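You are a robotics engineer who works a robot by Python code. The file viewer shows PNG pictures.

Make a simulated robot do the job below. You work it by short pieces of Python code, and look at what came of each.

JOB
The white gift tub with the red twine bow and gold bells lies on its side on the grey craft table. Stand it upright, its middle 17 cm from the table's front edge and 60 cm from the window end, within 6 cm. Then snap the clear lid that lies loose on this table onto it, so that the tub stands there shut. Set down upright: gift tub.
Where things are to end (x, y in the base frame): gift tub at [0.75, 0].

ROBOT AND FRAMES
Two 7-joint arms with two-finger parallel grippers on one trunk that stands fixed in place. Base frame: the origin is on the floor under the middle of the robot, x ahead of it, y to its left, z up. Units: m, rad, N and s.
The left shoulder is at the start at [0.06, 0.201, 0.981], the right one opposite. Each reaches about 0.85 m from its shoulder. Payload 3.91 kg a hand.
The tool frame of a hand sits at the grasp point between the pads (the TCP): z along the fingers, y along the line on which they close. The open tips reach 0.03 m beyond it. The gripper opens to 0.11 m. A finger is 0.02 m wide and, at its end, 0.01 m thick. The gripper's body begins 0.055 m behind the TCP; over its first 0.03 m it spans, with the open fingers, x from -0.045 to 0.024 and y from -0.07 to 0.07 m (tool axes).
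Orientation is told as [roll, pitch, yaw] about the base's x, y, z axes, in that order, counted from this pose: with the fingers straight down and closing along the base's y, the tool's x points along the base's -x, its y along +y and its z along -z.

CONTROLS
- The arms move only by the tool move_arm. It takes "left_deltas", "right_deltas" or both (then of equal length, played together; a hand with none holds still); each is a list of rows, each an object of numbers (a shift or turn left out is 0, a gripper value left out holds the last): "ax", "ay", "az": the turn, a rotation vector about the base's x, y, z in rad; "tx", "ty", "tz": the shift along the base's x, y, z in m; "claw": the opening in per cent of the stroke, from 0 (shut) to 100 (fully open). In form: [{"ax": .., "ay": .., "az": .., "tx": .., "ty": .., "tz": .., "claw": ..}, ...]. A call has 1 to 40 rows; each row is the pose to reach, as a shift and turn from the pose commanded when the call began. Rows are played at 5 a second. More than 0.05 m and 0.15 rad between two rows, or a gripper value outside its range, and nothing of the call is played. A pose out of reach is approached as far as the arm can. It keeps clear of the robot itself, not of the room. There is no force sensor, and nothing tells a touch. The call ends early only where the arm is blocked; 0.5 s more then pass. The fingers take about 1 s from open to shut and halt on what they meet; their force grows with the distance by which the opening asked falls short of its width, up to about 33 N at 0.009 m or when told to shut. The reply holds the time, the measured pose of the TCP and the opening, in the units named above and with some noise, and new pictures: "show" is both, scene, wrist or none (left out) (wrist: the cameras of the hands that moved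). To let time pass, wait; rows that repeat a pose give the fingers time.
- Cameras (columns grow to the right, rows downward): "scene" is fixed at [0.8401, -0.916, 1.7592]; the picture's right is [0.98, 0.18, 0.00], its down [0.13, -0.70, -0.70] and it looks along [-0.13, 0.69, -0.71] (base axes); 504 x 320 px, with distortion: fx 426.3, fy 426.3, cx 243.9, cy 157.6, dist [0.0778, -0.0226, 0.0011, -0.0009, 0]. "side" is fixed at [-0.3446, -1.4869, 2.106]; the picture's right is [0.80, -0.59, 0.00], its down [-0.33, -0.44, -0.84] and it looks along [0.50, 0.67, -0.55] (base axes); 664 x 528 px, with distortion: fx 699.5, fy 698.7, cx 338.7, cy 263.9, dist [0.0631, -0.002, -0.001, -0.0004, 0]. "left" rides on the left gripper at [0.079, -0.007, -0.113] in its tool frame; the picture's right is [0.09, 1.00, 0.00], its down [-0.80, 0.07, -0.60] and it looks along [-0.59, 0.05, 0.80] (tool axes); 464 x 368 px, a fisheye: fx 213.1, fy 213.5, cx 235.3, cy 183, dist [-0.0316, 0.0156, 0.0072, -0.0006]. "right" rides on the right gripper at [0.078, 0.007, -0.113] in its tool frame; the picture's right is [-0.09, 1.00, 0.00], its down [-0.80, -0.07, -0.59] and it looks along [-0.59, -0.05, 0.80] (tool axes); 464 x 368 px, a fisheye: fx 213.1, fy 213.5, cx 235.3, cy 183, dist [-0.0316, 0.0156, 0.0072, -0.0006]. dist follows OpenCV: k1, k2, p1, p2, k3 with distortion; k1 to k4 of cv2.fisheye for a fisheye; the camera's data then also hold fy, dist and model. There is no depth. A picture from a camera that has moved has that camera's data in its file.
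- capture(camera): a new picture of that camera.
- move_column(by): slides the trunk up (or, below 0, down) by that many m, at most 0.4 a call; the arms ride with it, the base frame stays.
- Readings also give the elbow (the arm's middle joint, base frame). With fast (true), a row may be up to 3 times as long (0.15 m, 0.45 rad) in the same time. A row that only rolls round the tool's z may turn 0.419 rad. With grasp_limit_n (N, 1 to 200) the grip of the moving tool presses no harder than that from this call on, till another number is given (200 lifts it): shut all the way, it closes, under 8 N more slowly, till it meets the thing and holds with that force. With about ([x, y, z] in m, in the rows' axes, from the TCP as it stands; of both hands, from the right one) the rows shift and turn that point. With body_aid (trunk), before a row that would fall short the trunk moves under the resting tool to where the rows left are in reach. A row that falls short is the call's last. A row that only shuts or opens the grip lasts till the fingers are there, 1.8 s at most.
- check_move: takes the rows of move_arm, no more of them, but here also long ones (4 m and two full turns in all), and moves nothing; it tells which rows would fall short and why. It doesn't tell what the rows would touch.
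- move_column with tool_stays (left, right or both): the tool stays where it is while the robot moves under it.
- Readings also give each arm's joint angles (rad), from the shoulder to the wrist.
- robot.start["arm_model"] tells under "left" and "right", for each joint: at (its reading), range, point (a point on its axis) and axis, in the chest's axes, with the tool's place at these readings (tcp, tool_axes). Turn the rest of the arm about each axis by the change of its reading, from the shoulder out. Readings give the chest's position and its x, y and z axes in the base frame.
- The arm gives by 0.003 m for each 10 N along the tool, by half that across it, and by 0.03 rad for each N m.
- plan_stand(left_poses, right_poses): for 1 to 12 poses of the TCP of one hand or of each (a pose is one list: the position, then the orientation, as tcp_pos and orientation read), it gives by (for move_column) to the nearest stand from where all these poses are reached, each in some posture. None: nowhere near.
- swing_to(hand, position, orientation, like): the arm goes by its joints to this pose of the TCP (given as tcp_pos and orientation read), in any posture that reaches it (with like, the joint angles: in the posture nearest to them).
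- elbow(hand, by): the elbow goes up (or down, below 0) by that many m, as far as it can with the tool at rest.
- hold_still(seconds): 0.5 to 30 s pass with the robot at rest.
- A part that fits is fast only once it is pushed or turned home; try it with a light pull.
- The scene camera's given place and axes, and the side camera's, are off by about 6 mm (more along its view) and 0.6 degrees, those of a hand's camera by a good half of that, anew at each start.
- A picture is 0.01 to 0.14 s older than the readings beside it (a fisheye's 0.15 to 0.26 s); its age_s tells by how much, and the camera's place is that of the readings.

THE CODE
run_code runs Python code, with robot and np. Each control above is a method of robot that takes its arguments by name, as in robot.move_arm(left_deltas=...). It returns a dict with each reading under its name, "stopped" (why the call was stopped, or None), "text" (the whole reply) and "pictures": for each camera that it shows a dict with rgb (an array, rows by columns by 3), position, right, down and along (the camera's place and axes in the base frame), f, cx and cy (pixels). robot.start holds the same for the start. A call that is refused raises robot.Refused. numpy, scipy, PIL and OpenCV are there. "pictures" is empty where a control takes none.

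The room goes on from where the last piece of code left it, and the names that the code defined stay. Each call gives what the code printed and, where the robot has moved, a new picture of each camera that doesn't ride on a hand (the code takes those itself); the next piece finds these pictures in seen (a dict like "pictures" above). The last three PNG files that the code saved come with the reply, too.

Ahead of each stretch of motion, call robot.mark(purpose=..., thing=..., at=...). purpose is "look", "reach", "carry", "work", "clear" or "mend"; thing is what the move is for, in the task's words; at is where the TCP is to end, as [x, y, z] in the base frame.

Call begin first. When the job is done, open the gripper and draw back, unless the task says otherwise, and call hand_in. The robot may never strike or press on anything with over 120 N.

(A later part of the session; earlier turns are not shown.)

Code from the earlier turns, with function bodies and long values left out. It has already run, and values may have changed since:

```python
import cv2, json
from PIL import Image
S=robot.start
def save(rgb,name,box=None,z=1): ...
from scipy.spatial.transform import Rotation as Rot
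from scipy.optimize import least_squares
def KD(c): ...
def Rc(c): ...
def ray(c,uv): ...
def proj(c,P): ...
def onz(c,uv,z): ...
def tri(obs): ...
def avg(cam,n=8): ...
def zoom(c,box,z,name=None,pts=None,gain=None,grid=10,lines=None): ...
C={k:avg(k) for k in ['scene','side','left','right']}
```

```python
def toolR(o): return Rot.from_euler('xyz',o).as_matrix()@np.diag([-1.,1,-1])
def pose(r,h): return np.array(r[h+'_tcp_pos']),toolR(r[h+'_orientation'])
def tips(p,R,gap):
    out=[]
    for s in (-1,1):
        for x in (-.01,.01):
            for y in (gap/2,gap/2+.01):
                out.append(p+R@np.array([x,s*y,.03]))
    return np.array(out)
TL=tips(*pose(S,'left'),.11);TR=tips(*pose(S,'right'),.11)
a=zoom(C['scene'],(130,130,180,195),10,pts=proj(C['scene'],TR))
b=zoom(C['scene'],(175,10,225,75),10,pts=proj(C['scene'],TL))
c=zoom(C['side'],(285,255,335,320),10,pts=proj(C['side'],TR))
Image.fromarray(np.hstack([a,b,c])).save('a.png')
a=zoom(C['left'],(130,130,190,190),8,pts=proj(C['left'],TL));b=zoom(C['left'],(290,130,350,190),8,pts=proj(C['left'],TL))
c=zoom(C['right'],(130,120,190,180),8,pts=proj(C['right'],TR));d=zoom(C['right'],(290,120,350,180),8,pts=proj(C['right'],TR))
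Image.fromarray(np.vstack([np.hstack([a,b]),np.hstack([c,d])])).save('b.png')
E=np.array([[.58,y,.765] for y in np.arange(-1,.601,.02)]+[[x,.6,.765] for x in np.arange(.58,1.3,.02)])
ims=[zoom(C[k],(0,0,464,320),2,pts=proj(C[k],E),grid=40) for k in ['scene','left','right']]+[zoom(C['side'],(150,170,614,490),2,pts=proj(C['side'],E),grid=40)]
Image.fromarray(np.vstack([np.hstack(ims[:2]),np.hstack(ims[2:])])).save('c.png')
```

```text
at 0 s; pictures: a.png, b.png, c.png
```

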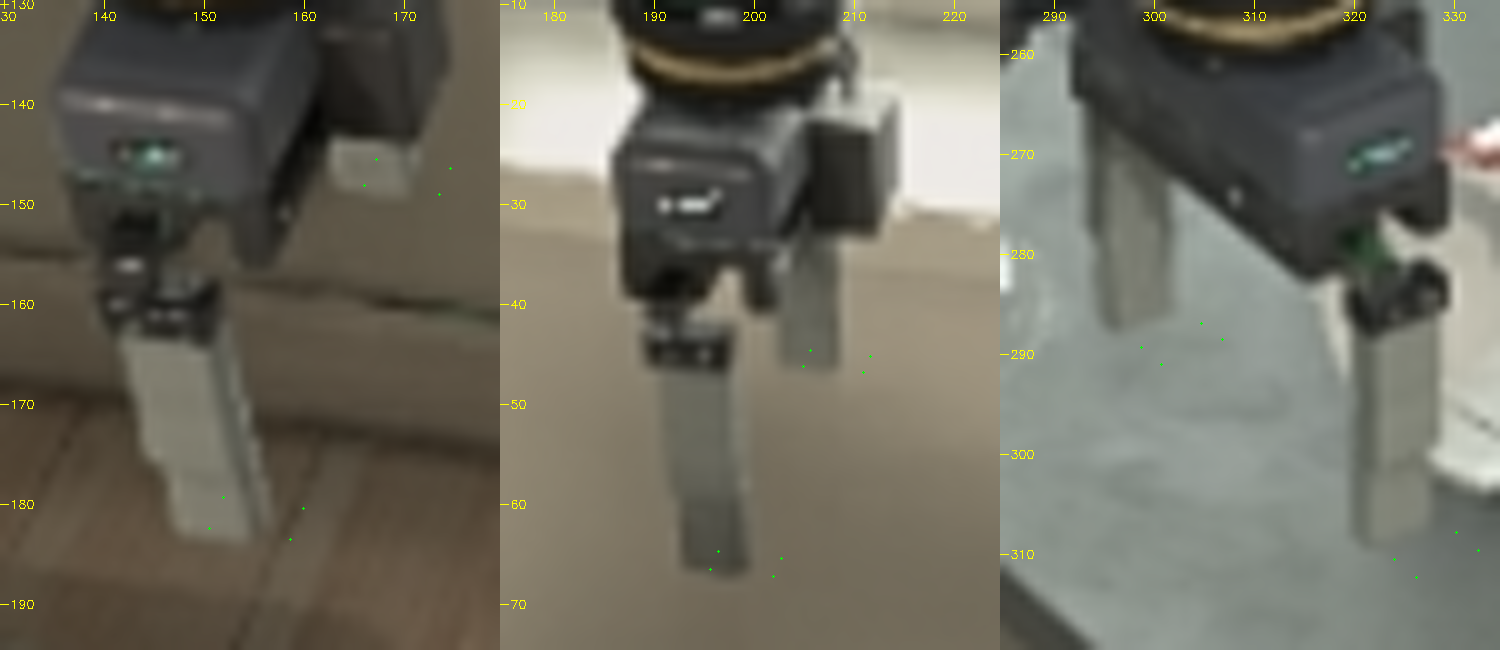

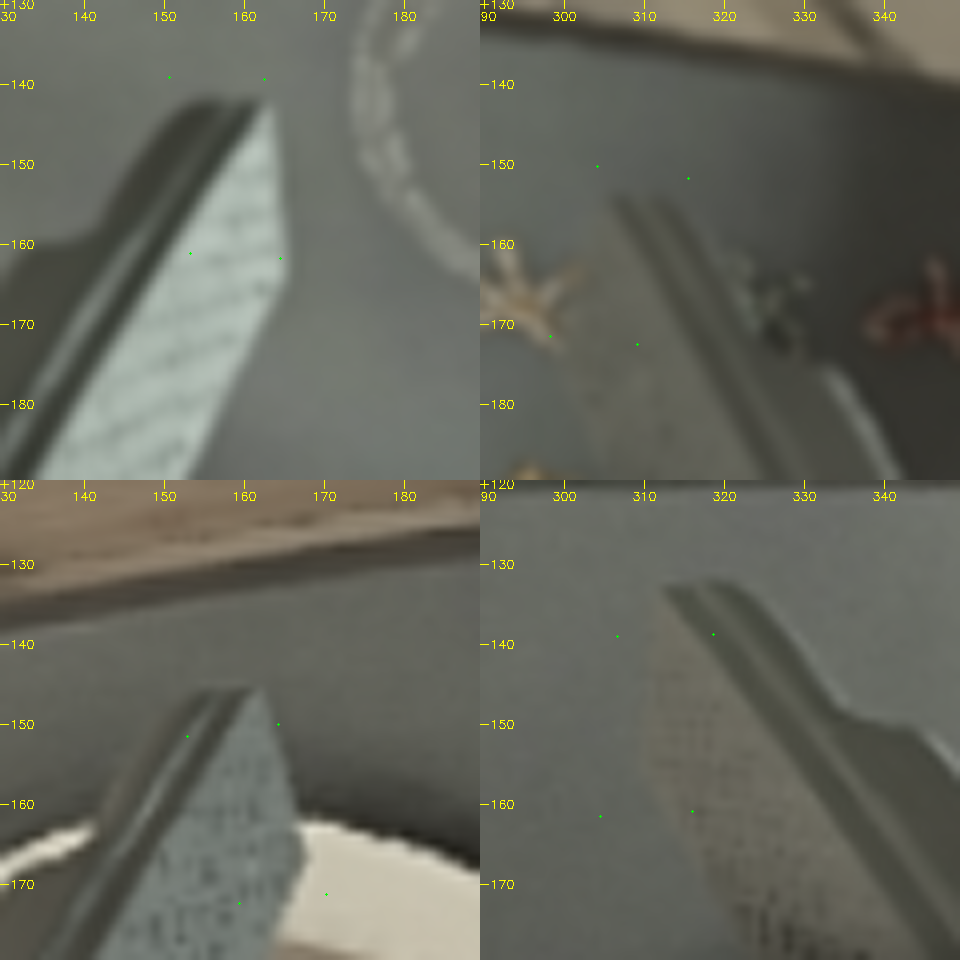

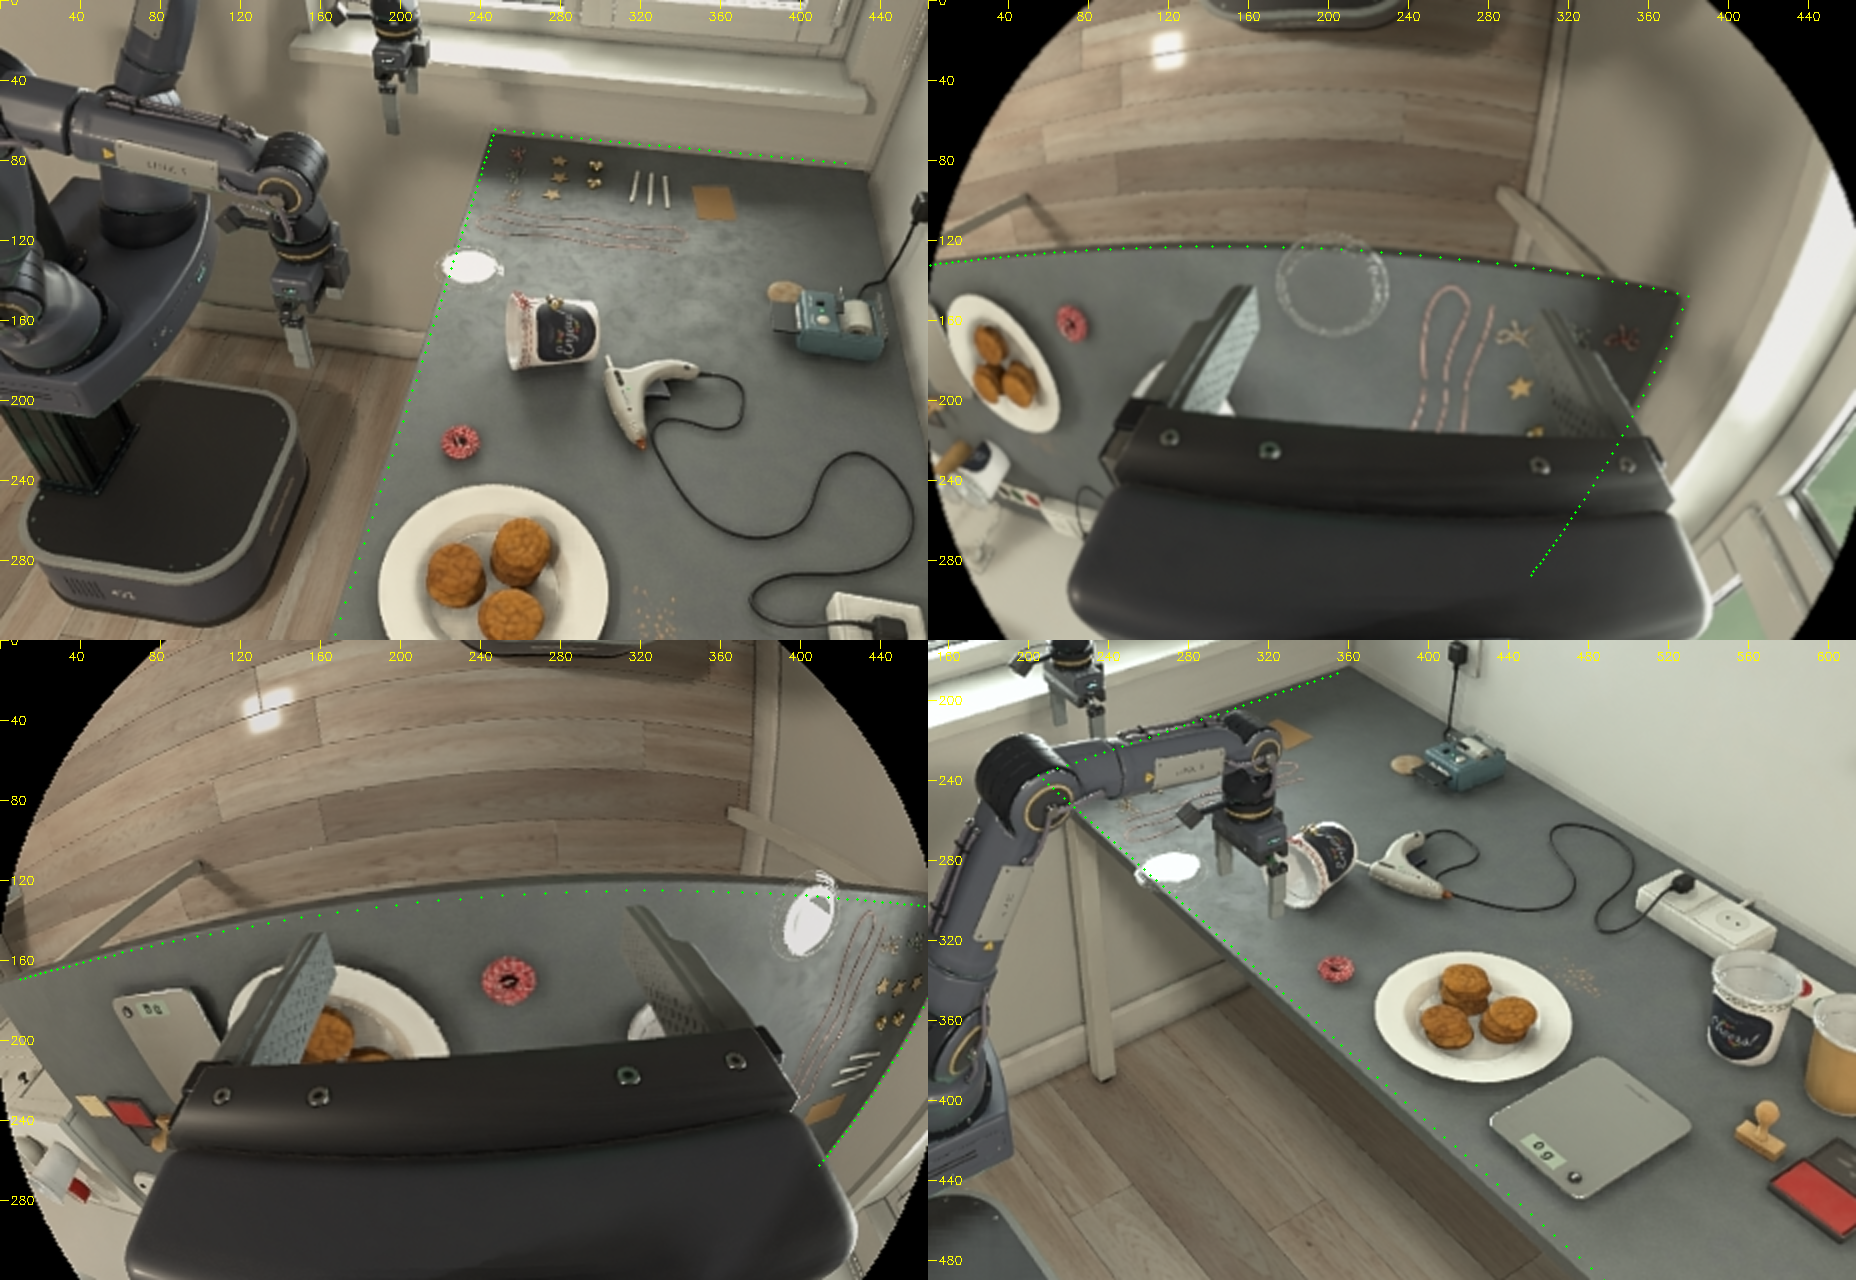

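```python
from scipy.ndimage import map_coordinates, gaussian_filter1d
def samp(c,uv):
    return np.stack([map_coordinates(np.asarray(c['rgb'],float)[...,k],[uv[:,1],uv[:,0]],order=3,mode='nearest') for k in range(3)],-1)
def edgepts(c,Ps,dirv,inw,rng=(-4,4),mode='rise'):
    out=[]
    for P in Ps:
        u=proj(c,P);t=proj(c,P+dirv*.005)-u;t/=np.linalg.norm(t);n=np.array([-t[1],t[0]])
        if n@(proj(c,P+inw*.005)-u)<0:n=-n
        s=np.arange(rng[0],rng[1],.1)
        pr=np.mean([samp(c,u+s[:,None]*n+k*t) for k in (-1,0,1)],0)
        if mode=='rise': g=np.gradient(pr[:,2]+pr[:,1])
        elif mode=='blue': g=np.gradient(pr[:,2]-pr[:,0])
        elif mode=='fall': g=-np.gradient(pr.sum(1))
        i=np.argmax(gaussian_filter1d(g,3))
        if 3<i<len(s)-4: out.append(u+s[i]*n)
    return np.array(out)
ex=np.array([1.,0,0]);ey=np.array([0,1.,0]);ez=np.array([0,0,1.])
fe=lambda ys:[np.array([.58,y,.765]) for y in ys]
EP={}
EP['left']=edgepts(C['left'],fe(list(np.arange(-.45,.1,.04))+list(np.arange(.25,.42,.03))),ey,ex,(-1,5))
EP['right']=edgepts(C['right'],fe(list(np.arange(-.7,.1,.04))+list(np.arange(.25,.36,.04))),ey,ex,(-7,1))
EP['side']=edgepts(C['side'],fe(list(np.arange(-.8,.08,.05))+list(np.arange(.26,.42,.04))),ey,ex,(-3,3))
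EP['scene']=edgepts(C['scene'],fe(list(np.arange(-.42,.08,.04))+list(np.arange(.26,.55,.04))),ey,ex,(-6,2),'blue')
we=lambda xs:[np.array([x,.6,.765]) for x in xs]
WP={'scene':edgepts(C['scene'],we(np.arange(.62,1.25,.08)),ex,-ey,(-3,5),'fall'),
    'side':edgepts(C['side'],we(np.arange(1.1,1.3,.04)),ex,-ey,(-6,3),'fall'),
    'right':edgepts(C['right'],we(np.arange(.9,1.25,.08)),ex,-ey,(-4,5),'fall')}
F={ # name:(height over table or None,{cam:uv},sigma)
'star1':(.002,{'scene':(275.2,96.7),'left':(295.8,193.6),'right':(440.9,172.6)},.4),
'star2':(.002,{'scene':(279.2,88.3),'right':(448.9,173.6)},.4),
'star3':(.002,{'scene':(279,80),'right':(457.8,170.7)},.4),
'tan':(.003,{'scene':(256.2,97.7),'left':(293.5,167.5),'right':(445.3,152.6),'side':(248.7,251.8)},.9),
'red':(.003,{'scene':(258.2,76),'left':(347,168.8)},.9),
'c1':(0,{'scene':(345.6,92.8),'right':(422.6,226.4)},.6),
'c2':(0,{'scene':(364,92.7),'side':(323.8,209.3)},.6),
'c3':(0,{'scene':(367.6,109.3),'side':(342,217.5)},.6),
'c4':(0,{'scene':(348.4,109),'right':(405.5,231.7)},.6),
's1':(.004,{'scene':(316.8,92.6),'right':(431.9,207.6)},.5),
's2':(.004,{'scene':(324.7,94),'right':(427.6,213.5)},.5),
's3':(.004,{'scene':(332.6,95.4),'right':(423.8,219.5)},.5),
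'tw':(.001,{'scene':(337.7,125.8),'side':(337,239)},.7),
'tw2':(.001,{'left':(281.7,152.5),'right':(441.8,142)},.7),
'ball':(None,{'scene':(230,220.6),'side':(353.4,333.8),'left':(71.8,161.6),'right':(254.4,170.2)},.5),
'noz':(None,{'scene':(320.2,221.3),'side':(409,296.6)},.6),
}
# known points: (cam, tool point, hand, uv)
KP=[('left',(.01,-.055,.03),'left',(163,142)),('left',(-.01,-.055,.03),'left',(165.6,163.5)),('left',(.01,.055,.03),'left',(305,153.5)),
    ('right',(.01,-.055,.03),'right',(162.3,145.3)),('right',(-.01,-.055,.03),'right',(167.9,166.6)),('right',(.01,.055,.03),'right',(311.6,132.7)),('right',(-.01,.055,.03),'right',(309.6,154.5)),
    ('scene',(0,-.064,.03),'right',(150.8,183.3)),('scene',(0,.055,.03),'right',(166.8,149)),('scene',(0,-.064,.03),'left',(196.1,66.8)),('scene',(0,.055,.03),'left',(205.3,46.6)),
    ('side',(0,-.064,.03),'right',(324.6,308.7)),('side',(0,.055,.03),'right',(298.2,287))]
cams=['scene','side','left','right']
def adj(c,x):
    d=dict(c);R=Rot.from_rotvec(x[3:]).as_matrix()@Rc(c)
    d['position']=c['position']+Rc(c).T@x[:3];d['right'],d['down'],d['along']=R;return d
names=list(F)
p0=np.array([tri([(C[k],uv) for k,uv in F[n][1].items()])[0] for n in names])
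def linedist(c,uv,P,dv):
    n=np.cross(P-c['position'],dv);n/=np.linalg.norm(n);return ray(c,uv)@n*c['f']
def res(x,det=False):
    cc={k:adj(C[k],x[6*i:6*i+6]) for i,k in enumerate(cams)};zt,xe,yaw,ye=x[24:28];P=x[28:].reshape(-1,3);r=[];D={}
    for i,k in enumerate(cams):
        sp,sr=((.004,.004,.008),.007) if i<2 else ((.0025,.0025,.004),.005)
        r+=list(x[6*i:6*i+3]/sp)+list(x[6*i+3:6*i+6]/sr)
    for n,p in zip(names,P):
        h,ob,s=F[n]
        if h is not None:r.append((p[2]-zt-h)/.001)
        for k,uv in ob.items(): e=proj(cc[k],p)-uv;r+=list(e/s);D[n,k]=e
    for k,q,h,uv in KP:
        p,R=pose(S,h);e=proj(cc[k],p+R@np.array(q))-uv;r+=list(e/.7);D[k,q,h]=e
    dv=np.array([-np.sin(yaw),np.cos(yaw),0]);dw=np.array([np.cos(yaw),np.sin(yaw),0])
    for k,E in EP.items(): e=linedist(cc[k],E,np.array([xe,0,zt]),dv);r+=list(e/.6);D['E',k]=e
    for k,E in WP.items(): e=linedist(cc[k],E,np.array([xe,ye,zt]),dw);r+=list(e/.8);D['W',k]=e
    return (cc,D) if det else np.array(r)
sol=least_squares(res,np.r_[np.zeros(24),.765,.58,0,.6,p0.ravel()],loss='soft_l1')
np.set_printoptions(precision=4,suppress=True,linewidth=170)
print(sol.x[:24].reshape(4,6),sol.x[24:28],np.sqrt(np.diag(np.linalg.inv(sol.jac.T@sol.jac)))[24:28])
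CC,D=res(sol.x,True)
for k,v in D.items():print(k,np.round(v,1))
print(dict(zip(names,sol.x[28:].reshape(-1,3))))
ADJ={k:sol.x[6*i:6*i+6].copy() for i,k in enumerate(cams)}
```

```text
[[ 0.004  -0.0021  0.0004  0.001  -0.0031  0.0002]
 [ 0.0009  0.0013  0.0036  0.0031 -0.0063 -0.0038]
 [-0.0005 -0.0011 -0.0002 -0.0057  0.0005  0.0015]
 [-0.0011  0.0028  0.0087  0.0036  0.0014 -0.009 ]] [ 0.7631  0.5796 -0.002   0.5896] [0.0019 0.0009 0.0023 0.0037]
('star1', 'scene') [0.2 0. ]
('star1', 'left') [ 0.  -0.3]
('star1', 'right') [0.1 0.1]
('star2', 'scene') [-0.   0.1]
('star2', 'right') [0.1 0.1]
('star3', 'scene') [-0.1  0. ]
('star3', 'right') [0.1 0.1]
('tan', 'scene') [-0.6  0.5]
('tan', 'left') [0.6 0.4]
('tan', 'right') [0.2 0.2]
('tan', 'side') [0.5 1.7]
('red', 'scene') [-0.2  0.7]
('red', 'left') [0.3 0.2]
('c1', 'scene') [ 0.1 -0. ]
('c1', 'right') [-0.1 -0.3]
('c2', 'scene') [-0.   0.2]
('c2', 'side') [-0.1 -0.2]
('c3', 'scene') [0.5 0. ]
('c3', 'side') [-0.4  0.6]
('c4', 'scene') [-0.2 -0.1]
('c4', 'right') [-0.   0.5]
('s1', 'scene') [ 0.1 -0.1]
('s1', 'right') [-0.2 -0.2]
('s2', 'scene') [0. 0.]
('s2', 'right') [ 0. -0.]
('s3', 'scene') [ 0.1 -0.1]
('s3', 'right') [-0.1 -0.1]
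('tw', 'scene') [-0.   0.1]
('tw', 'side') [-0.  -0.1]
('tw2', 'left') [-0.1  0.1]
('tw2', 'right') [ 0.4 -0.1]
('ball', 'scene') [ 0.3 -0.1]
('ball', 'side') [ 0.3 -0.1]
('ball', 'left') [-0.2 -0.5]
('ball', 'right') [ 0.1 -0.1]
('noz', 'scene') [0.  0.3]
('noz', 'side') [-0.2 -0.3]
('left', (0.01, -0.055, 0.03), 'left') [ 0.3 -0. ]
('left', (-0.01, -0.055, 0.03), 'left') [-0.3  0.7]
('left', (0.01, 0.055, 0.03), 'left') [-0.1 -0.4]
('right', (0.01, -0.055, 0.03), 'right') [-0.3 -0.8]
('right', (-0.01, -0.055, 0.03), 'right') [0.6 0.5]
('right', (0.01, 0.055, 0.03), 'right') [-0.1 -1. ]
('right', (-0.01, 0.055, 0.03), 'right') [-0.2  1. ]
('scene', (0, -0.064, 0.03), 'right') [ 0.7 -0.3]
('scene', (0, 0.055, 0.03), 'right') [-0.1 -0.1]
('scene', (0, -0.064, 0.03), 'left') [ 0. -0.]
('scene', (0, 0.055, 0.03), 'left') [ 0. -0.]
('side', (0, -0.064, 0.03), 'right') [-0.2 -0.5]
('side', (0, 0.055, 0.03), 'right') [0.8 0.3]
('E', 'left') [ 0.   0.  -0.  -0.1  0.1  0.   0.  -0.2 -0.  -0.1  0.  -0.1  0.1 -0.1 -0.1 -0.  -0.   0.   0.   0.1]
('E', 'right') [ 0.1 -0.1  0.1 -0.2  0.1 -0.  -0.1  0.3 -0.2 -0.4  0.1 -0.2  0.2  0.1 -0.1 -0.1 -0.  -0.  -0.1 -0.  -0.1 -0.   0. ]
('E', 'side') [ 2.6  2.2 -0.7 -0.7 -0.7 -0.5 -0.2 -0.2  0.2  0.4  0.5  0.4]
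('E', 'scene') [-0.   0.2  0.   0.  -0.   0.  -0.   0.  -0.  -0.1  0.2  0.2 -0.  -0.   0.   0.   0.2  0.1  0.   0.2  0.2]
('W', 'scene') [-0.1 -0.2  0.1 -0.1  0.2 -0.1  0.2  0.3]
('W', 'side') [-0.1  0.1  0.   0.1  0.3]
('W', 'right') [-0.2 -0.1 -0.2 -0.1 -0.3]
{'star1': array([0.7336, 0.4029, 0.7653]), 'star2': array([0.7413, 0.4592, 0.765 ]), 'star3': array([0.7336, 0.5147, 0.7649]), 'tan': array([0.6605, 0.3792, 0.7662]), 'red': array([0.648 , 0.5206, 0.7662]), 'c1': array([0.9971, 0.4779, 0.7632]), 'c2': array([1.066 , 0.489 , 0.7631]), 'c3': array([1.0789, 0.3892, 0.7633]), 'c4': array([1.0073, 0.38  , 0.7629]), 's1': array([0.8878, 0.455 , 0.7673]), 's2': array([0.9178, 0.4506, 0.7671]), 's3': array([0.9479, 0.4474, 0.7672]), 'tw': array([0.9716, 0.2751, 0.7641]), 'tw2': array([0.6265, 0.3425, 0.764 ]), 'ball': array([ 0.6793, -0.2   ,  0.7684]), 'noz': array([ 0.9311, -0.1646,  0.777 ])}
at 0 s; pictures: none, as the robot has not moved
```

```python
ZT=.763
def circ(c,a,r,n=360):
    a=a/np.linalg.norm(a);u=np.cross(a,ez if abs(a[2])<.9 else ex);u/=np.linalg.norm(u);v=np.cross(a,u)
    t=np.linspace(0,2*np.pi,n,endpoint=False);return c+r*(np.cos(t)[:,None]*u+np.sin(t)[:,None]*v)
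def hulld(uvs,pts):
    h=cv2.convexHull(uvs.astype(np.float32)*100)
    return np.array([cv2.pointPolygonTest(h,(float(p[0])*100,float(p[1])*100),True)/100 for p in pts])
def tubm(x):
    c=x[:3];a=np.array([np.cos(x[3])*np.cos(x[4]),np.sin(x[3])*np.cos(x[4]),np.sin(x[4])])
    return c,a,circ(c,a,x[5]),np.vstack([circ(c,a,x[6]),circ(c+a*x[8],a,x[7])])
OB={'scene':([(253.3,152),(252.3,160),(252.5,170),(253.8,179),(255.3,183.6),(257,184.9),(256,146)],[(266,183),(275,182),(285,181),(294,180),(270,148.7),(285,149),(294,149.7),(297.5,152.3),(299.2,158),(299.8,165),(299.3,172),(297.8,177.5)]),
'side':([(316.8,284),(318,289.5),(328,302),(335,304),(340,303.3),(344,299.5)],[(347,260.8),(352,260.4),(357,262.8),(362,268.5),(364.3,275),(363.5,280.5),(360,284.5),(355,289.5),(350,293.7)])}
def rt(x):
    c,a,rim,body=tubm(x);r=[]
    for k,(p1,p2) in OB.items(): r+=list(hulld(proj(CC[k],rim),p1))+list(hulld(proj(CC[k],body),p2))
    r+=[(rim[:,2].min()-ZT)/.002,(body[360:,2].min()-ZT)/.002]
    return np.array(r)
st=least_squares(rt,[.71,0,.82,.1,-.1,.056,.052,.044,.12],diff_step=None,x_scale=.01,jac=lambda x:np.array([(rt(x+d)-rt(x-d))/4e-4 for d in np.eye(9)*2e-4]).T)
print(st.x,np.round(st.fun,1));c,a,rim,body=tubm(st.x);print(c,a,c+a*st.x[8])
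LO={'left':[(173.4,142),(174.5,133),(179,125.5),(187,118.5),(202,115),(210,117),(217,120.3),(225,128),(229,137),(230,147),(227,154),(220,162),(212,166),(203,168.3),(195,167),(186,163),(178,155),(174.5,149)],
'scene':[(216.4,135),(218,130),(223,125.2),(233,122.4),(243,124),(251.7,133),(251.6,137),(248,141.5),(244,144.8),(234,146.6),(224,144.6),(219,141)],
'right':[(384.5,148),(386.5,154),(391,159),(398,160.2),(406,157),(413,150.5),(417.5,143),(419.5,133),(418.5,125),(415,117),(409,114.2),(403,116),(396,121.5),(388,131)],
'side':[(252.5,287),(255,291.8),(263,295.3),(273,295.8),(283,293),(289,288.5),(289.6,283),(284,277),(275,274)]}
def lidm(x): return np.vstack([circ(np.array([x[0],x[1],ZT]),ez,x[2]),circ(np.array([x[0],x[1],ZT+x[3]]),ez,x[2]-.001)])
def rl(x): return np.concatenate([hulld(proj(CC[k],lidm(x)),p) for k,p in LO.items()])
sl=least_squares(rl,[.615,.17,.057,.01],jac=lambda x:np.array([(rl(x+d)-rl(x-d))/4e-4 for d in np.eye(4)*2e-4]).T)
print(sl.x,np.round(sl.fun,1))
M=np.vstack([rim[::6],body[::6],lidm(sl.x)[::6]])
zoom(CC['scene'],(210,110,320,200),10,'a.png',pts=proj(CC['scene'],M))
zoom(CC['side'],(240,245,380,320),9,'b.png',pts=proj(CC['side'],M))
Image.fromarray(np.hstack([zoom(CC['left'],(90,105,240,215),6,pts=proj(CC['left'],M)),zoom(CC['right'],(300,105,430,215),6,pts=proj(CC['right'],M))])).save('c.png')
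```

```text
[ 0.7253 -0.0236  0.8216  0.3152 -0.1143  0.0588  0.056   0.0453  0.1231] [-0.  -0.2 -0.1  0.   0.   0.1 -0.3  0.  -0.  -0.2 -0.2  0.4 -0.5 -0.5 -0.2 -0.2 -0.1  0.   0.   0.5  0.2 -0.2 -0.  -0.2  0.3  0.3  0.2  0.3  0.2 -0.  -0.   0.2 -0.2
 -0.   0.1 -0.2]
[ 0.7253 -0.0236  0.8216] [ 0.9445  0.308  -0.1141] [0.8416 0.0143 0.8076]
[0.62   0.1689 0.0612 0.0015] [ 0.3  0.3  0.6 -0.  -0.6 -0.1 -0.1  0.1  0.3 -0.3  0.2  0.2  0.3 -0.7 -0.4 -0.3  0.1 -0.1 -0.6 -0.3 -0.3 -0.1  0.1  0.4  0.1  0.3 -0.5 -0.4 -0.6 -0.6 -0.2  0.1  0.
  0.   0.2  0.2  0.1  0.7  1.  -0.2 -0.6  0.3  1.1  0.1 -0.3 -0.2  0.3  0.4  0.4 -0.2 -0.1 -0.3 -1. ]
at 0 s; pictures: a.png, b.png, c.png
```

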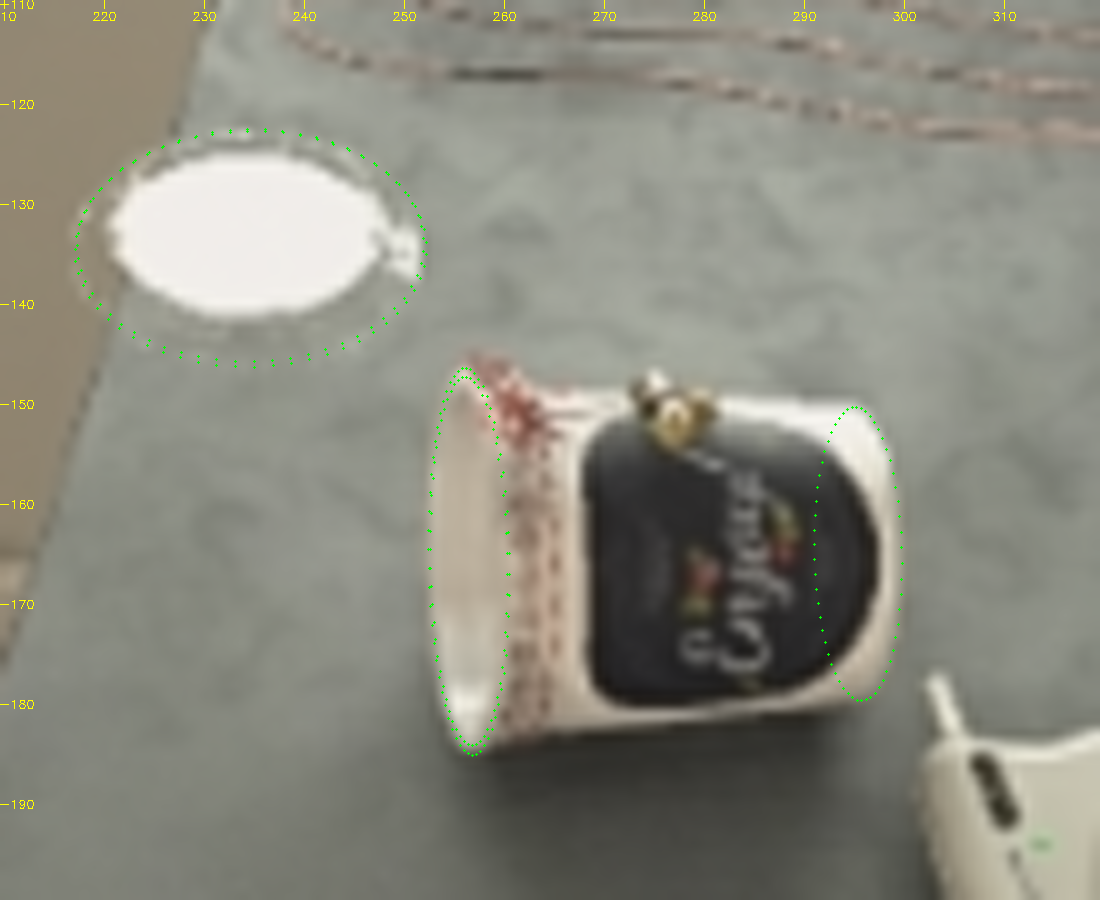

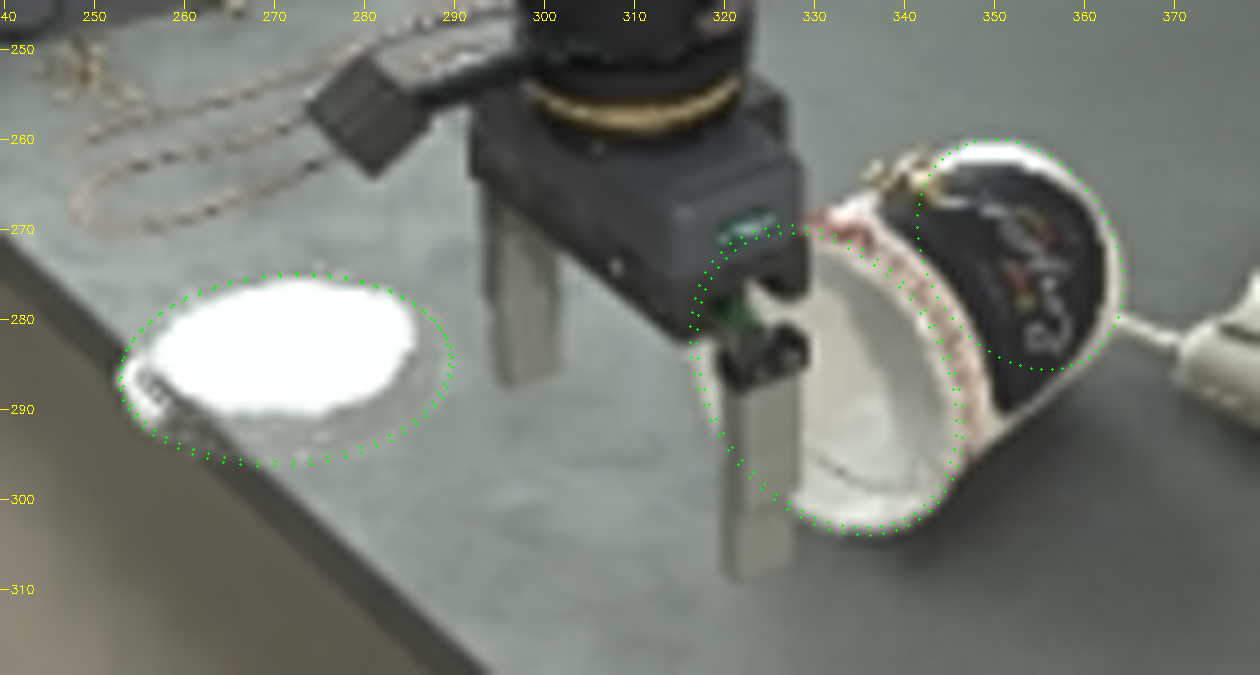

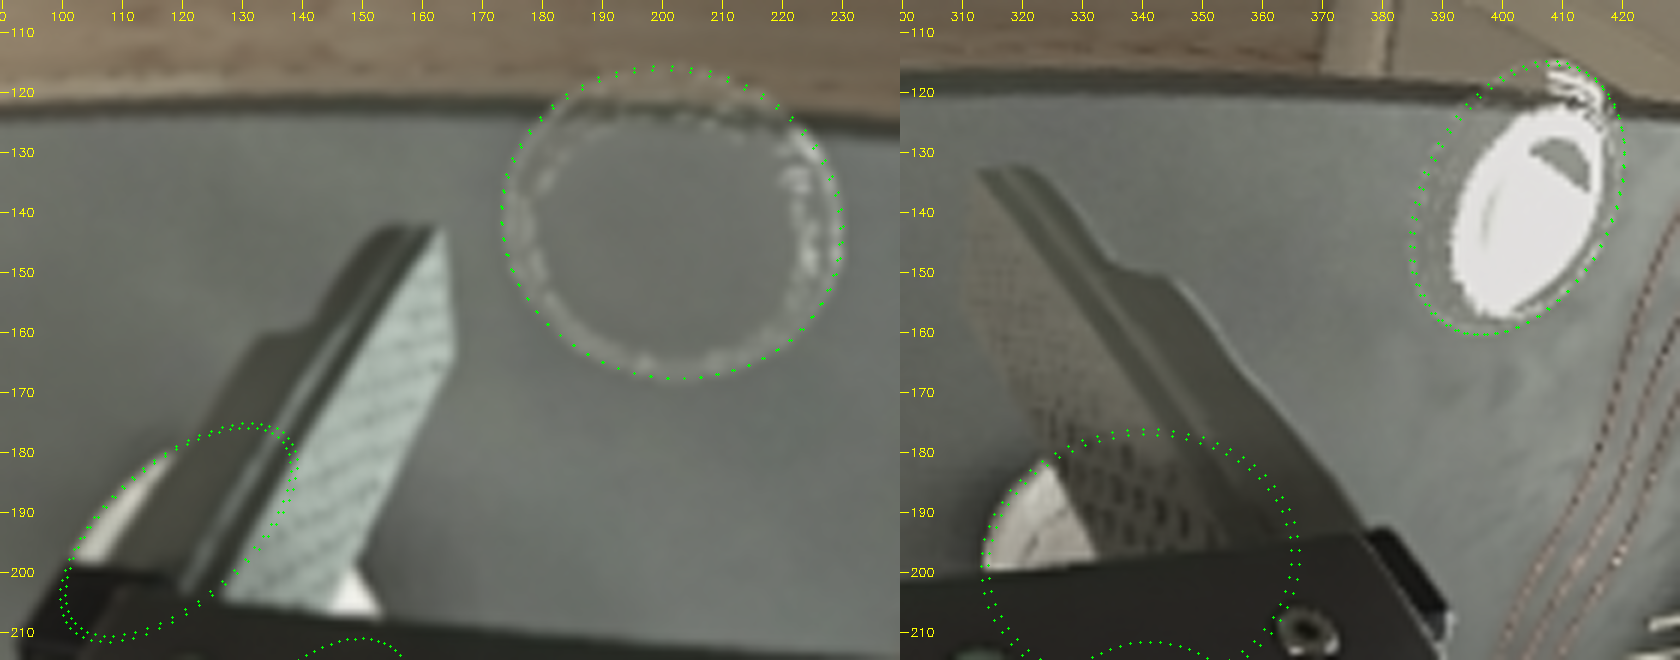

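```python
tc,ta=c.copy(),a.copy()
tl=np.cross(ez,ta);tl/=np.linalg.norm(tl);tu=np.cross(ta,tl)
for n,u1,u2 in [('bow',(260.8,151.5),(333.5,269.7)),('bells',(277,151),(341,264.5)),('stick end',(303,177.3),(363.5,280.3)),('gun rear',(305,185),(371,283))]:
    p,e=tri([(CC['scene'],u1),(CC['side'],u2)]);d=p-tc
    print(n,p,e,'depth',d@ta,'r',np.hypot(d@tl,d@tu),'ang from top to left',np.degrees(np.arctan2(d@tl,d@tu)))
def unit(v): return np.array(v,float)/np.linalg.norm(v)
def eul(R): return Rot.from_matrix(R@np.diag([-1.,1,-1])).as_euler('xyz')
def grasp(phi,alpha,depth=.004,rw=.0555,taper=np.radians(5)):
    rad=np.cos(phi)*tu+np.sin(phi)*tl
    g=np.cos(taper)*ta-np.sin(taper)*rad; n=np.cos(taper)*rad+np.sin(taper)*ta
    t=np.cross(n,g)   # tangent, to the left at the top
    z=np.cos(alpha)*g+np.sin(alpha)*t
    x=np.sin(alpha)*g-np.cos(alpha)*t
    if alpha<0:x=-x
    y=np.cross(z,x)
    p=tc+rw*rad+depth*g-np.sin(alpha)*t*.012
    return p,np.c_[x,y,z],g,n
def upright(Rg,pg,yaw,cen,c0,a0):
    # rigid turn that brings a0 to straight down and the fingers' heading to yaw
    R1=Rot.align_vectors([-ez],[a0])[0].as_matrix();z=R1@Rg[:,2]
    R=Rot.from_rotvec(ez*(yaw-np.arctan2(z[1],z[0]))).as_matrix()@R1
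    return cen+R@(pg-c0),R@Rg
for phi in (-15,-25):
  for al in (35,-35):
    h='right' if al>0 else 'left'
    pg,Rg,g,n=grasp(np.radians(phi),np.radians(al))
    pf,Rf=upright(Rg,pg,np.radians(15 if al>0 else -15),np.array([.75,0,ZT+.123]),tc,ta)
    print(phi,al,'\n',pg,Rg.T.ravel(),'wrist',pg-.205*Rg[:,2],'\n',pf,Rf.T.ravel(),'wrist',pf-.205*Rf[:,2])
    print(robot.plan_stand(**{h+'_poses':[list(pg)+list(eul(Rg)),list(pf)+list(eul(Rf))]}))
```

```text
bow [ 0.7371 -0.0206  0.881 ] [array([0., 0.]), array([-0., -0.])] depth 0.00528536538661565 r 0.06034744319369014 ang from top to left -0.6878619926414729
bells [0.783  0.0011 0.8706] [array([ 0. , -0.1]), array([0. , 0.1])] depth 0.0565548552317605 r 0.056063708913782144 ang from top to left 5.724486436081068
stick end [ 0.8703 -0.0068  0.7781] [array([0. , 0.2]), array([-0.1, -0.2])] depth 0.14711589157555086 r 0.039548232821766456 ang from top to left -132.84559995520047
gun rear [ 0.8786 -0.0371  0.7795] [array([-0. , -0.1]), array([0.1, 0.1])] depth 0.14543303937073807 r 0.065588324740019 ang from top to left -113.06072550535022
-15 35 
 [ 0.7411 -0.0405  0.8723] [ 0.7528 -0.5731 -0.3238 -0.2666  0.1842 -0.946   0.6019  0.7985 -0.0141] wrist [ 0.6178 -0.2042  0.8752] 
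 [ 0.7508 -0.0556  0.882 ] [-0.8182 -0.0631 -0.5714 -0.137   0.9867  0.0872  0.5583  0.1496 -0.816 ] wrist [ 0.6363 -0.0862  1.0493]
{'stopped': None, 'text': 'by: 0.0', 'by': 0.0, 'pictures': {}}
-15 -35 
 [ 0.7374 -0.0277  0.8759] [ 0.3081  0.9463  0.0975  0.2666 -0.1842  0.946   0.9132 -0.2655 -0.3091] wrist [0.5502 0.0267 0.9392] 
 [0.7508 0.0556 0.882 ] [-0.8182  0.0631 -0.5714  0.137   0.9867 -0.0872  0.5583 -0.1496 -0.816 ] wrist [0.6363 0.0862 1.0493]
{'stopped': None, 'text': 'by: 0.0', 'by': 0.0, 'pictures': {}}
-25 35 
 [ 0.7433 -0.0488  0.868 ] [ 0.7209 -0.5236 -0.4541 -0.3108  0.3415 -0.887   0.6195  0.7806  0.0835] wrist [ 0.6163 -0.2089  0.8508] 
 [ 0.7508 -0.0556  0.882 ] [-0.8182 -0.0631 -0.5714 -0.137   0.9867  0.0872  0.5583  0.1496 -0.816 ] wrist [ 0.6363 -0.0862  1.0493]
{'stopped': None, 'text': 'by: 0.0', 'by': 0.0, 'pictures': {}}
-25 -35 
 [ 0.7401 -0.0368  0.8737] [ 0.3356  0.9126  0.2337  0.3108 -0.3415  0.887   0.8893 -0.225  -0.3982] wrist [0.5578 0.0094 0.9554] 
 [0.7508 0.0556 0.882 ] [-0.8182  0.0631 -0.5714  0.137   0.9867 -0.0872  0.5583 -0.1496 -0.816 ] wrist [0.6363 0.0862 1.0493]
{'stopped': None, 'text': 'by: 0.0', 'by': 0.0, 'pictures': {}}
at 0 s; pictures: scene, side
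```

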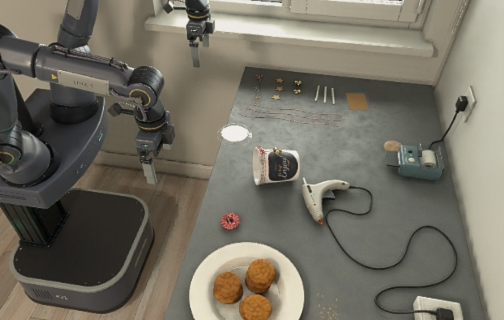

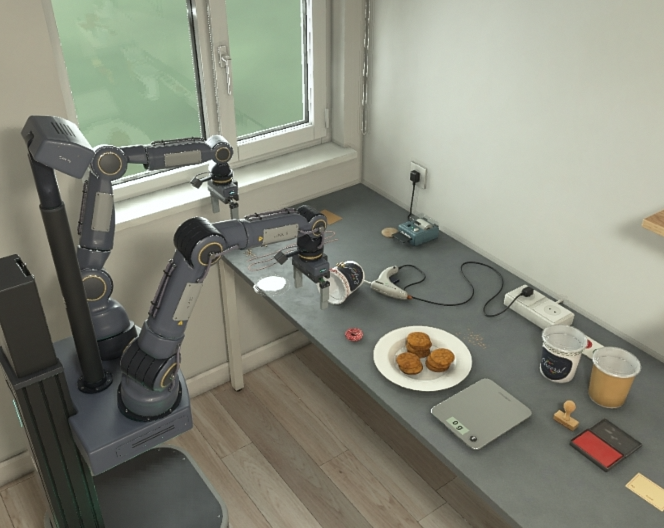

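```python
from scipy.spatial.transform import Slerp
from scipy.interpolate import PchipInterpolator, CubicSpline
CMD={h:list(pose(S,h))+[100.] for h in ('left','right')}
def rv(R): return Rot.from_matrix(R).as_rotvec()
def rm(v): return Rot.from_rotvec(v).as_matrix()
def path(start,wps,dp=.03,dr=.11,nmin=2,n=None):
    """smooth path through waypoints (p,R,claw); returns list of (p,R,claw)"""
    W=[start]+list(wps)
    from scipy.spatial.transform import RotationSpline
    L=np.r_[0,np.cumsum([max(np.linalg.norm(b[0]-a[0])/dp,np.linalg.norm(rv(b[1]@a[1].T))/dr,1e-3) for a,b in zip(W,W[1:])])]
    pp=PchipInterpolator(L,[w[0] for w in W]);cc=PchipInterpolator(L,[w[2] for w in W])
    sl=Slerp(L,Rot.from_matrix([w[1] for w in W]))
    N=n or max(nmin,int(np.ceil(L[-1]*1.15))+1)
    while True:
        t=np.arange(1,N+1)/N;k=min(.5,3/N)
        v=np.minimum(1,np.minimum((t-.5/N)/k,(1-t+.5/N)/k));s=np.cumsum(v);s=np.clip(s/s[-1]*L[-1],0,L[-1])
        out=[(pp(x),sl(x).as_matrix(),float(np.clip(cc(x),0,100))) for x in s]
        Q=[start]+out
        if n or all(np.linalg.norm(b[0]-a[0])<.048 and np.linalg.norm(rv(b[1]@a[1].T))<.146 for a,b in zip(Q,Q[1:])): return out
        N+=1
def rows(start,P):
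    out=[]
    for p,R,cl in P:
        d=p-start[0];w=rv(R@start[1].T)
        out.append(dict(tx=float(d[0]),ty=float(d[1]),tz=float(d[2]),ax=float(w[0]),ay=float(w[1]),az=float(w[2]),claw=float(cl)))
    return out
LAST={}
def play(show='none',**kw):
    args={};Ps={h:kw.pop(h) for h in ('left','right') if h in kw}
    N=max(len(P) for P in Ps.values())
    for h,P in Ps.items(): args[h+'_deltas']=rows(CMD[h],P+[P[-1]]*(N-len(P)))
    r=robot.move_arm(show=show,**args,**kw);LAST['r']=r
    for h,P in Ps.items():
        CMD[h]=list(P[-1]);p,R=pose(r,h)
        print(h,'rows',N,'t',r['t'],'pos',p,'err',p-P[-1][0],'rot err',rv(R@P[-1][1].T),'gap',r[h+'_finger_gap'],'q',r[h+'_joint angles'],'elbow',r[h+'_elbow'])
    if r['stopped']: print('STOPPED',r['stopped'],r['text'])
    return r
def check(h,P,step=1):
    P=P[step-1::step]+([P[-1]] if len(P)%step else [])
    return robot.check_move(**{h+'_deltas':rows(CMD[h],P)})['text']
pg,Rg,g,n=grasp(np.radians(50),np.radians(30),depth=.002)
pf,Rf=upright(Rg,pg,np.radians(15),np.array([.75,0,ZT+.123]),tc,ta)
pre=pg-.06*g
print(pg,Rg.T,pre,pf,Rf.T,np.linalg.norm(rv(Rg@CMD['right'][1].T)),np.linalg.norm(rv(Rf@Rg.T)))
P1=path(CMD['right'],[(pre,Rg,38)])
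P2=path(P1[-1],[(pg,Rg,38)])
P3=path(P2[-1],[(pg+np.array([-.005,0,.04]),Rg,0),(pf+np.array([0,0,.05]),Rf,0),(pf,Rf,0)])
print(len(P1),len(P2),len(P3));print(check('right',P1+P2+P3,2))
```

```text
[0.7196 0.015  0.8613] [[ 0.7223 -0.3851  0.5744]
 [ 0.0848 -0.775  -0.6262]
 [ 0.6863  0.5011 -0.5271]] [0.6623 0.0005 0.8715] [ 0.7502 -0.0556  0.884 ] [[-0.8655 -0.0535 -0.4981]
 [-0.1113  0.99    0.0872]
 [ 0.4884  0.1309 -0.8627]] 2.9689260697621047 2.7739466071849117
33 4 34
every row is in reach
at 0 s; pictures: scene, side
```

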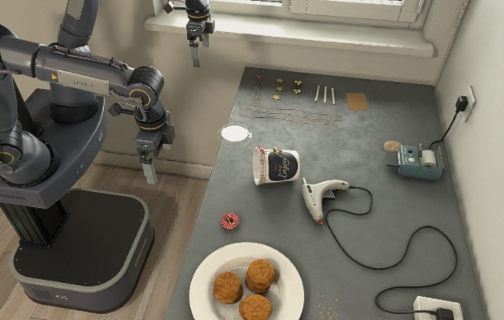

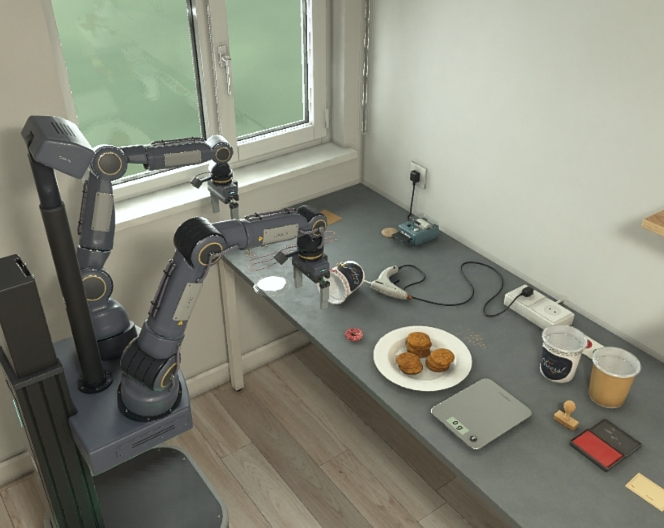

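```python
AM=S['arm_model']
def fk(h,q,r=None):
    r=r or LAST.get('r',S);m=AM[h];R=np.eye(3);t=np.zeros(3);pts=[];axs=[]
    for i in range(7):
        p=np.array(m['point'][i]);a_=unit(m['axis'][i]);pts.append(R@p+t);axs.append(R@a_)
        Ri=rm(a_*(q[i]-m['at'][i]));t=t+R@(p-Ri@p);R=R@Ri
    Rc_=np.array(r['chest axes']).T;pc=np.array(r['chest position'])
    return pc+Rc_@(R@np.array(m['tcp'])+t),Rc_@R@np.array(m['tool_axes']).T,pc+np.array(pts)@Rc_.T,np.array(axs)@Rc_.T
def iksim(h,P,q=None):
    q=np.array(q if q is not None else LAST.get('r',S)[h+'_joint angles'],float);out=[]
    for p,R,_ in P:
        for it in range(30):
            a_,Ra,pts,axs=fk(h,q);U,_,V=np.linalg.svd(Ra);e=np.r_[p-a_,rv(R@(U@V).T)*.3]
            J=np.vstack([np.cross(axs,a_-pts).T,axs.T*.3]);q=q+J.T@np.linalg.solve(J@J.T+1e-4*np.eye(6),e)
        out.append((q.copy(),pts[3],pts[5],np.linalg.norm(e)))
    return out
def handpts(p,R,cl):
    g_=cl/100*.11
    Q=[(x,s*y,z) for x in(-.01,.01) for s in(-1,1) for y in (g_/2,g_/2+.01) for z in(.03,0,-.03)]
    Q+=[(x,y,z) for x in(-.045,.024) for y in(-.07,0,.07) for z in(-.055,-.085,-.11)]
    Q+=[(.079+x,y,-.113+z) for x in(-.025,.025) for y in(-.03,.03) for z in(-.025,.02)]
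    return p+np.array(Q)@R.T
tubpts=np.vstack([rim[::10],body[360::10]]);tub_t=(tubpts-pg)@Rg
P3=path(P2[-1],[(pg+np.array([-.008,0,.05]),Rg,0),(pf+np.array([0,0,.05]),Rf,0)])
for i,(P,o) in enumerate(zip(P1+P2+P3,iksim('right',P1+P2+P3))):
    if i%3==0:
        T=P[0]+tub_t@P[1].T
        print(i,np.round(o[0],2),'elb',np.round(o[1],2),'wr',np.round(o[2],2),'hand low %.3f'%handpts(*P)[:,2].min(),('tub low',np.round(T[T[:,2].argmin()],3),'maxx %.3f'%T[:,0].max()) if i>=37 else '')
```

```text
0 [-0.44  0.49 -0.45  1.32 -0.15  1.38  0.05] elb [ 0.2  -0.24  1.28] wr [ 0.51 -0.22  1.23] hand low 0.992 
3 [-0.49  0.5  -0.43  1.37 -0.25  1.26 -0.05] elb [ 0.2  -0.23  1.29] wr [ 0.5  -0.19  1.21] hand low 0.974 
6 [-0.54  0.52 -0.4   1.45 -0.37  1.1  -0.16] elb [ 0.2  -0.22  1.29] wr [ 0.49 -0.15  1.19] hand low 0.952 
9 [-0.58  0.54 -0.38  1.53 -0.51  0.92 -0.26] elb [ 0.21 -0.21  1.29] wr [ 0.48 -0.12  1.17] hand low 0.931 
12 [-0.61  0.57 -0.38  1.61 -0.65  0.73 -0.35] elb [ 0.21 -0.2   1.28] wr [ 0.47 -0.1   1.14] hand low 0.913 
15 [-0.64  0.62 -0.4   1.67 -0.82  0.53 -0.41] elb [ 0.22 -0.19  1.28] wr [ 0.46 -0.09  1.11] hand low 0.896 
18 [-0.68  0.68 -0.47  1.71 -1.02  0.31 -0.43] elb [ 0.22 -0.17  1.27] wr [ 0.46 -0.09  1.08] hand low 0.882 
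21 [-0.84  0.83 -0.75  1.73 -1.23 -0.03 -0.33] elb [ 0.23 -0.11  1.26] wr [ 0.46 -0.09  1.05] hand low 0.868 
24 [-0.96  1.08 -1.05  1.7  -1.03 -0.42 -0.56] elb [ 0.23 -0.03  1.22] wr [ 0.47 -0.09  1.03] hand low 0.855 
27 [-0.92  1.2  -1.1   1.64 -0.94 -0.64 -0.82] elb [ 0.25 -0.01  1.18] wr [ 0.49 -0.1   1.  ] hand low 0.843 
30 [-0.85  1.28 -1.11  1.54 -0.94 -0.8  -1.01] elb [ 0.27 -0.01  1.16] wr [ 0.51 -0.1   0.98] hand low 0.833 
33 [-0.82  1.31 -1.11  1.48 -0.96 -0.83 -1.04] elb [ 0.28 -0.01  1.15] wr [ 0.53 -0.1   0.98] hand low 0.829 
36 [-0.71  1.38 -1.09  1.23 -1.04 -0.76 -0.89] elb [ 0.31 -0.02  1.11] wr [ 0.58 -0.09  0.97] hand low 0.820 
39 [-0.76  1.3  -1.13  1.26 -1.15 -0.77 -0.79] elb [ 0.29 -0.02  1.14] wr [ 0.57 -0.09  1.02] hand low 0.867 ('tub low', array([0.829, 0.013, 0.809]), 'maxx 0.849')
42 [-0.8   1.27 -1.1   1.29 -1.16 -0.67 -0.54] elb [ 0.28 -0.02  1.15] wr [ 0.56 -0.08  1.02] hand low 0.875 ('tub low', array([ 0.818, -0.002,  0.805]), 'maxx 0.836')
45 [-0.82  1.24 -1.07  1.3  -1.22 -0.54 -0.21] elb [ 0.28 -0.02  1.16] wr [ 0.56 -0.06  1.03] hand low 0.884 ('tub low', array([ 0.801, -0.014,  0.796]), 'maxx 0.826')
48 [-0.84  1.22 -1.05  1.29 -1.39 -0.44  0.23] elb [ 0.27 -0.02  1.17] wr [ 0.55 -0.05  1.04] hand low 0.898 ('tub low', array([ 0.78 , -0.02 ,  0.786]), 'maxx 0.818')
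51 [-0.86  1.25 -1.11  1.25 -1.62 -0.44  0.8 ] elb [ 0.27 -0.01  1.17] wr [ 0.56 -0.04  1.05] hand low 0.901 ('tub low', array([ 0.758, -0.021,  0.779]), 'maxx 0.808')
54 [-0.88  1.31 -1.23  1.19 -1.77 -0.54  1.33] elb [0.27 0.   1.15] wr [ 0.57 -0.04  1.07] hand low 0.901 ('tub low', array([ 0.737, -0.016,  0.775]), 'maxx 0.799')
57 [-0.85  1.36 -1.33  1.1  -1.85 -0.68  1.78] elb [0.28 0.01 1.13] wr [ 0.58 -0.04  1.08] hand low 0.901 ('tub low', array([0.725, 0.   , 0.776]), 'maxx 0.791')
60 [-0.8   1.39 -1.4   0.99 -1.9  -0.82  2.17] elb [0.29 0.   1.12] wr [ 0.6  -0.05  1.09] hand low 0.902 ('tub low', array([0.715, 0.012, 0.782]), 'maxx 0.786')
63 [-0.71  1.4  -1.44  0.86 -1.92 -0.96  2.52] elb [ 0.31 -0.02  1.11] wr [ 0.62 -0.06  1.1 ] hand low 0.902 ('tub low', array([0.713, 0.024, 0.793]), 'maxx 0.787')
66 [-0.6   1.4  -1.45  0.69 -1.92 -1.09  2.84] elb [ 0.33 -0.04  1.1 ] wr [ 0.64 -0.08  1.11] hand low 0.903 ('tub low', array([0.725, 0.038, 0.809]), 'maxx 0.803')
at 0 s; pictures: none, as the robot has not moved
```

```python
def path_ref(start,wps,ref,**k):
    f=lambda w:(w[0]+w[1]@ref,w[1],w[2]);b=lambda w:(w[0]-w[1]@ref,w[1],w[2])
    return [b(w) for w in path(f(start),[f(w) for w in wps],**k)]
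def carry(start,pf,Rf,ref,hover=.025):
    p0,R0,_=start;c0=p0+R0@ref;c1=pf+Rf@ref;w=rv(Rf@R0.T)
    W=[(c0+np.array([-.004,0,.03]),rm(w*.02)@R0),(c0*.6+c1*.4+np.array([0,0,.058]),rm(w*.35)@R0),(c0*.15+c1*.85+np.array([0,0,.052]),rm(w*.7)@R0),(c1+ez*hover,Rf)]
    return path_ref(start,[(c_-R@ref,R,0) for c_,R in W],ref,dp=.015)
ref=(tc+ta*.06-pg)@Rg
P3=carry((pg,Rg,0),pf,Rf,ref);print(len(P3))
for P in P3[::3]:
    T=P[0]+tub_t@P[1].T;print(np.round(P[0],3),np.round(T[T[:,2].argmin()],3),'%.3f'%T[:,0].max())
t=check('right',P1+P2+P3+[(pf,Rf,0)],2);print(t);t1=check('right',P1);print(t1)
if t==t1=='every row is in reach':
    robot.mark(purpose='reach',thing='gift tub',at=[float(v) for v in pg])
    r=play(right=P1)
    def cam(k,n=4): return adj(avg(k,n),ADJ[k])
    V={k:cam(k) for k in ('right','scene','side')}
    M=np.vstack([rim[::4],body[360::6]])
    zoom(V['right'],(0,0,464,368),3,'a.png',pts=proj(V['right'],M),grid=20)
    zoom(V['scene'],(180,90,330,210),7,'b.png',pts=proj(V['scene'],tips(*pose(r,'right'),r['right_finger_gap'])))
```

```text
32
[0.719 0.015 0.864] [0.836 0.013 0.765] 0.856
[0.718 0.017 0.896] [0.832 0.012 0.794] 0.851
[0.726 0.02  0.923] [0.826 0.002 0.806] 0.846
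[0.736 0.019 0.942] [ 0.817 -0.005  0.811] 0.847
[0.745 0.014 0.952] [ 0.804 -0.01   0.808] 0.846
[0.752 0.005 0.956] [ 0.787 -0.011  0.803] 0.841
[ 0.756 -0.006  0.957] [ 0.768 -0.007  0.8  ] 0.833
[ 0.758 -0.02   0.954] [ 0.751 -0.     0.799] 0.823
[ 0.758 -0.033  0.945] [0.742 0.015 0.797] 0.813
[ 0.755 -0.046  0.928] [0.73  0.027 0.792] 0.803
[ 0.751 -0.055  0.91 ] [0.723 0.036 0.788] 0.808
every row is in reach
every row is in reach
right rows 33 t 7.8 pos [0.6618 0.0001 0.8715] err [-0.0005 -0.0004  0.    ] rot err [-0.0011 -0.0018  0.0011] gap 0.042 q [-0.829, 1.269, -1.086, 1.529, -0.953, -0.819, -1.086] elbow [0.2774, -0.0101, 1.1582]
at 8 s; pictures: scene, side, a.png, b.png
```

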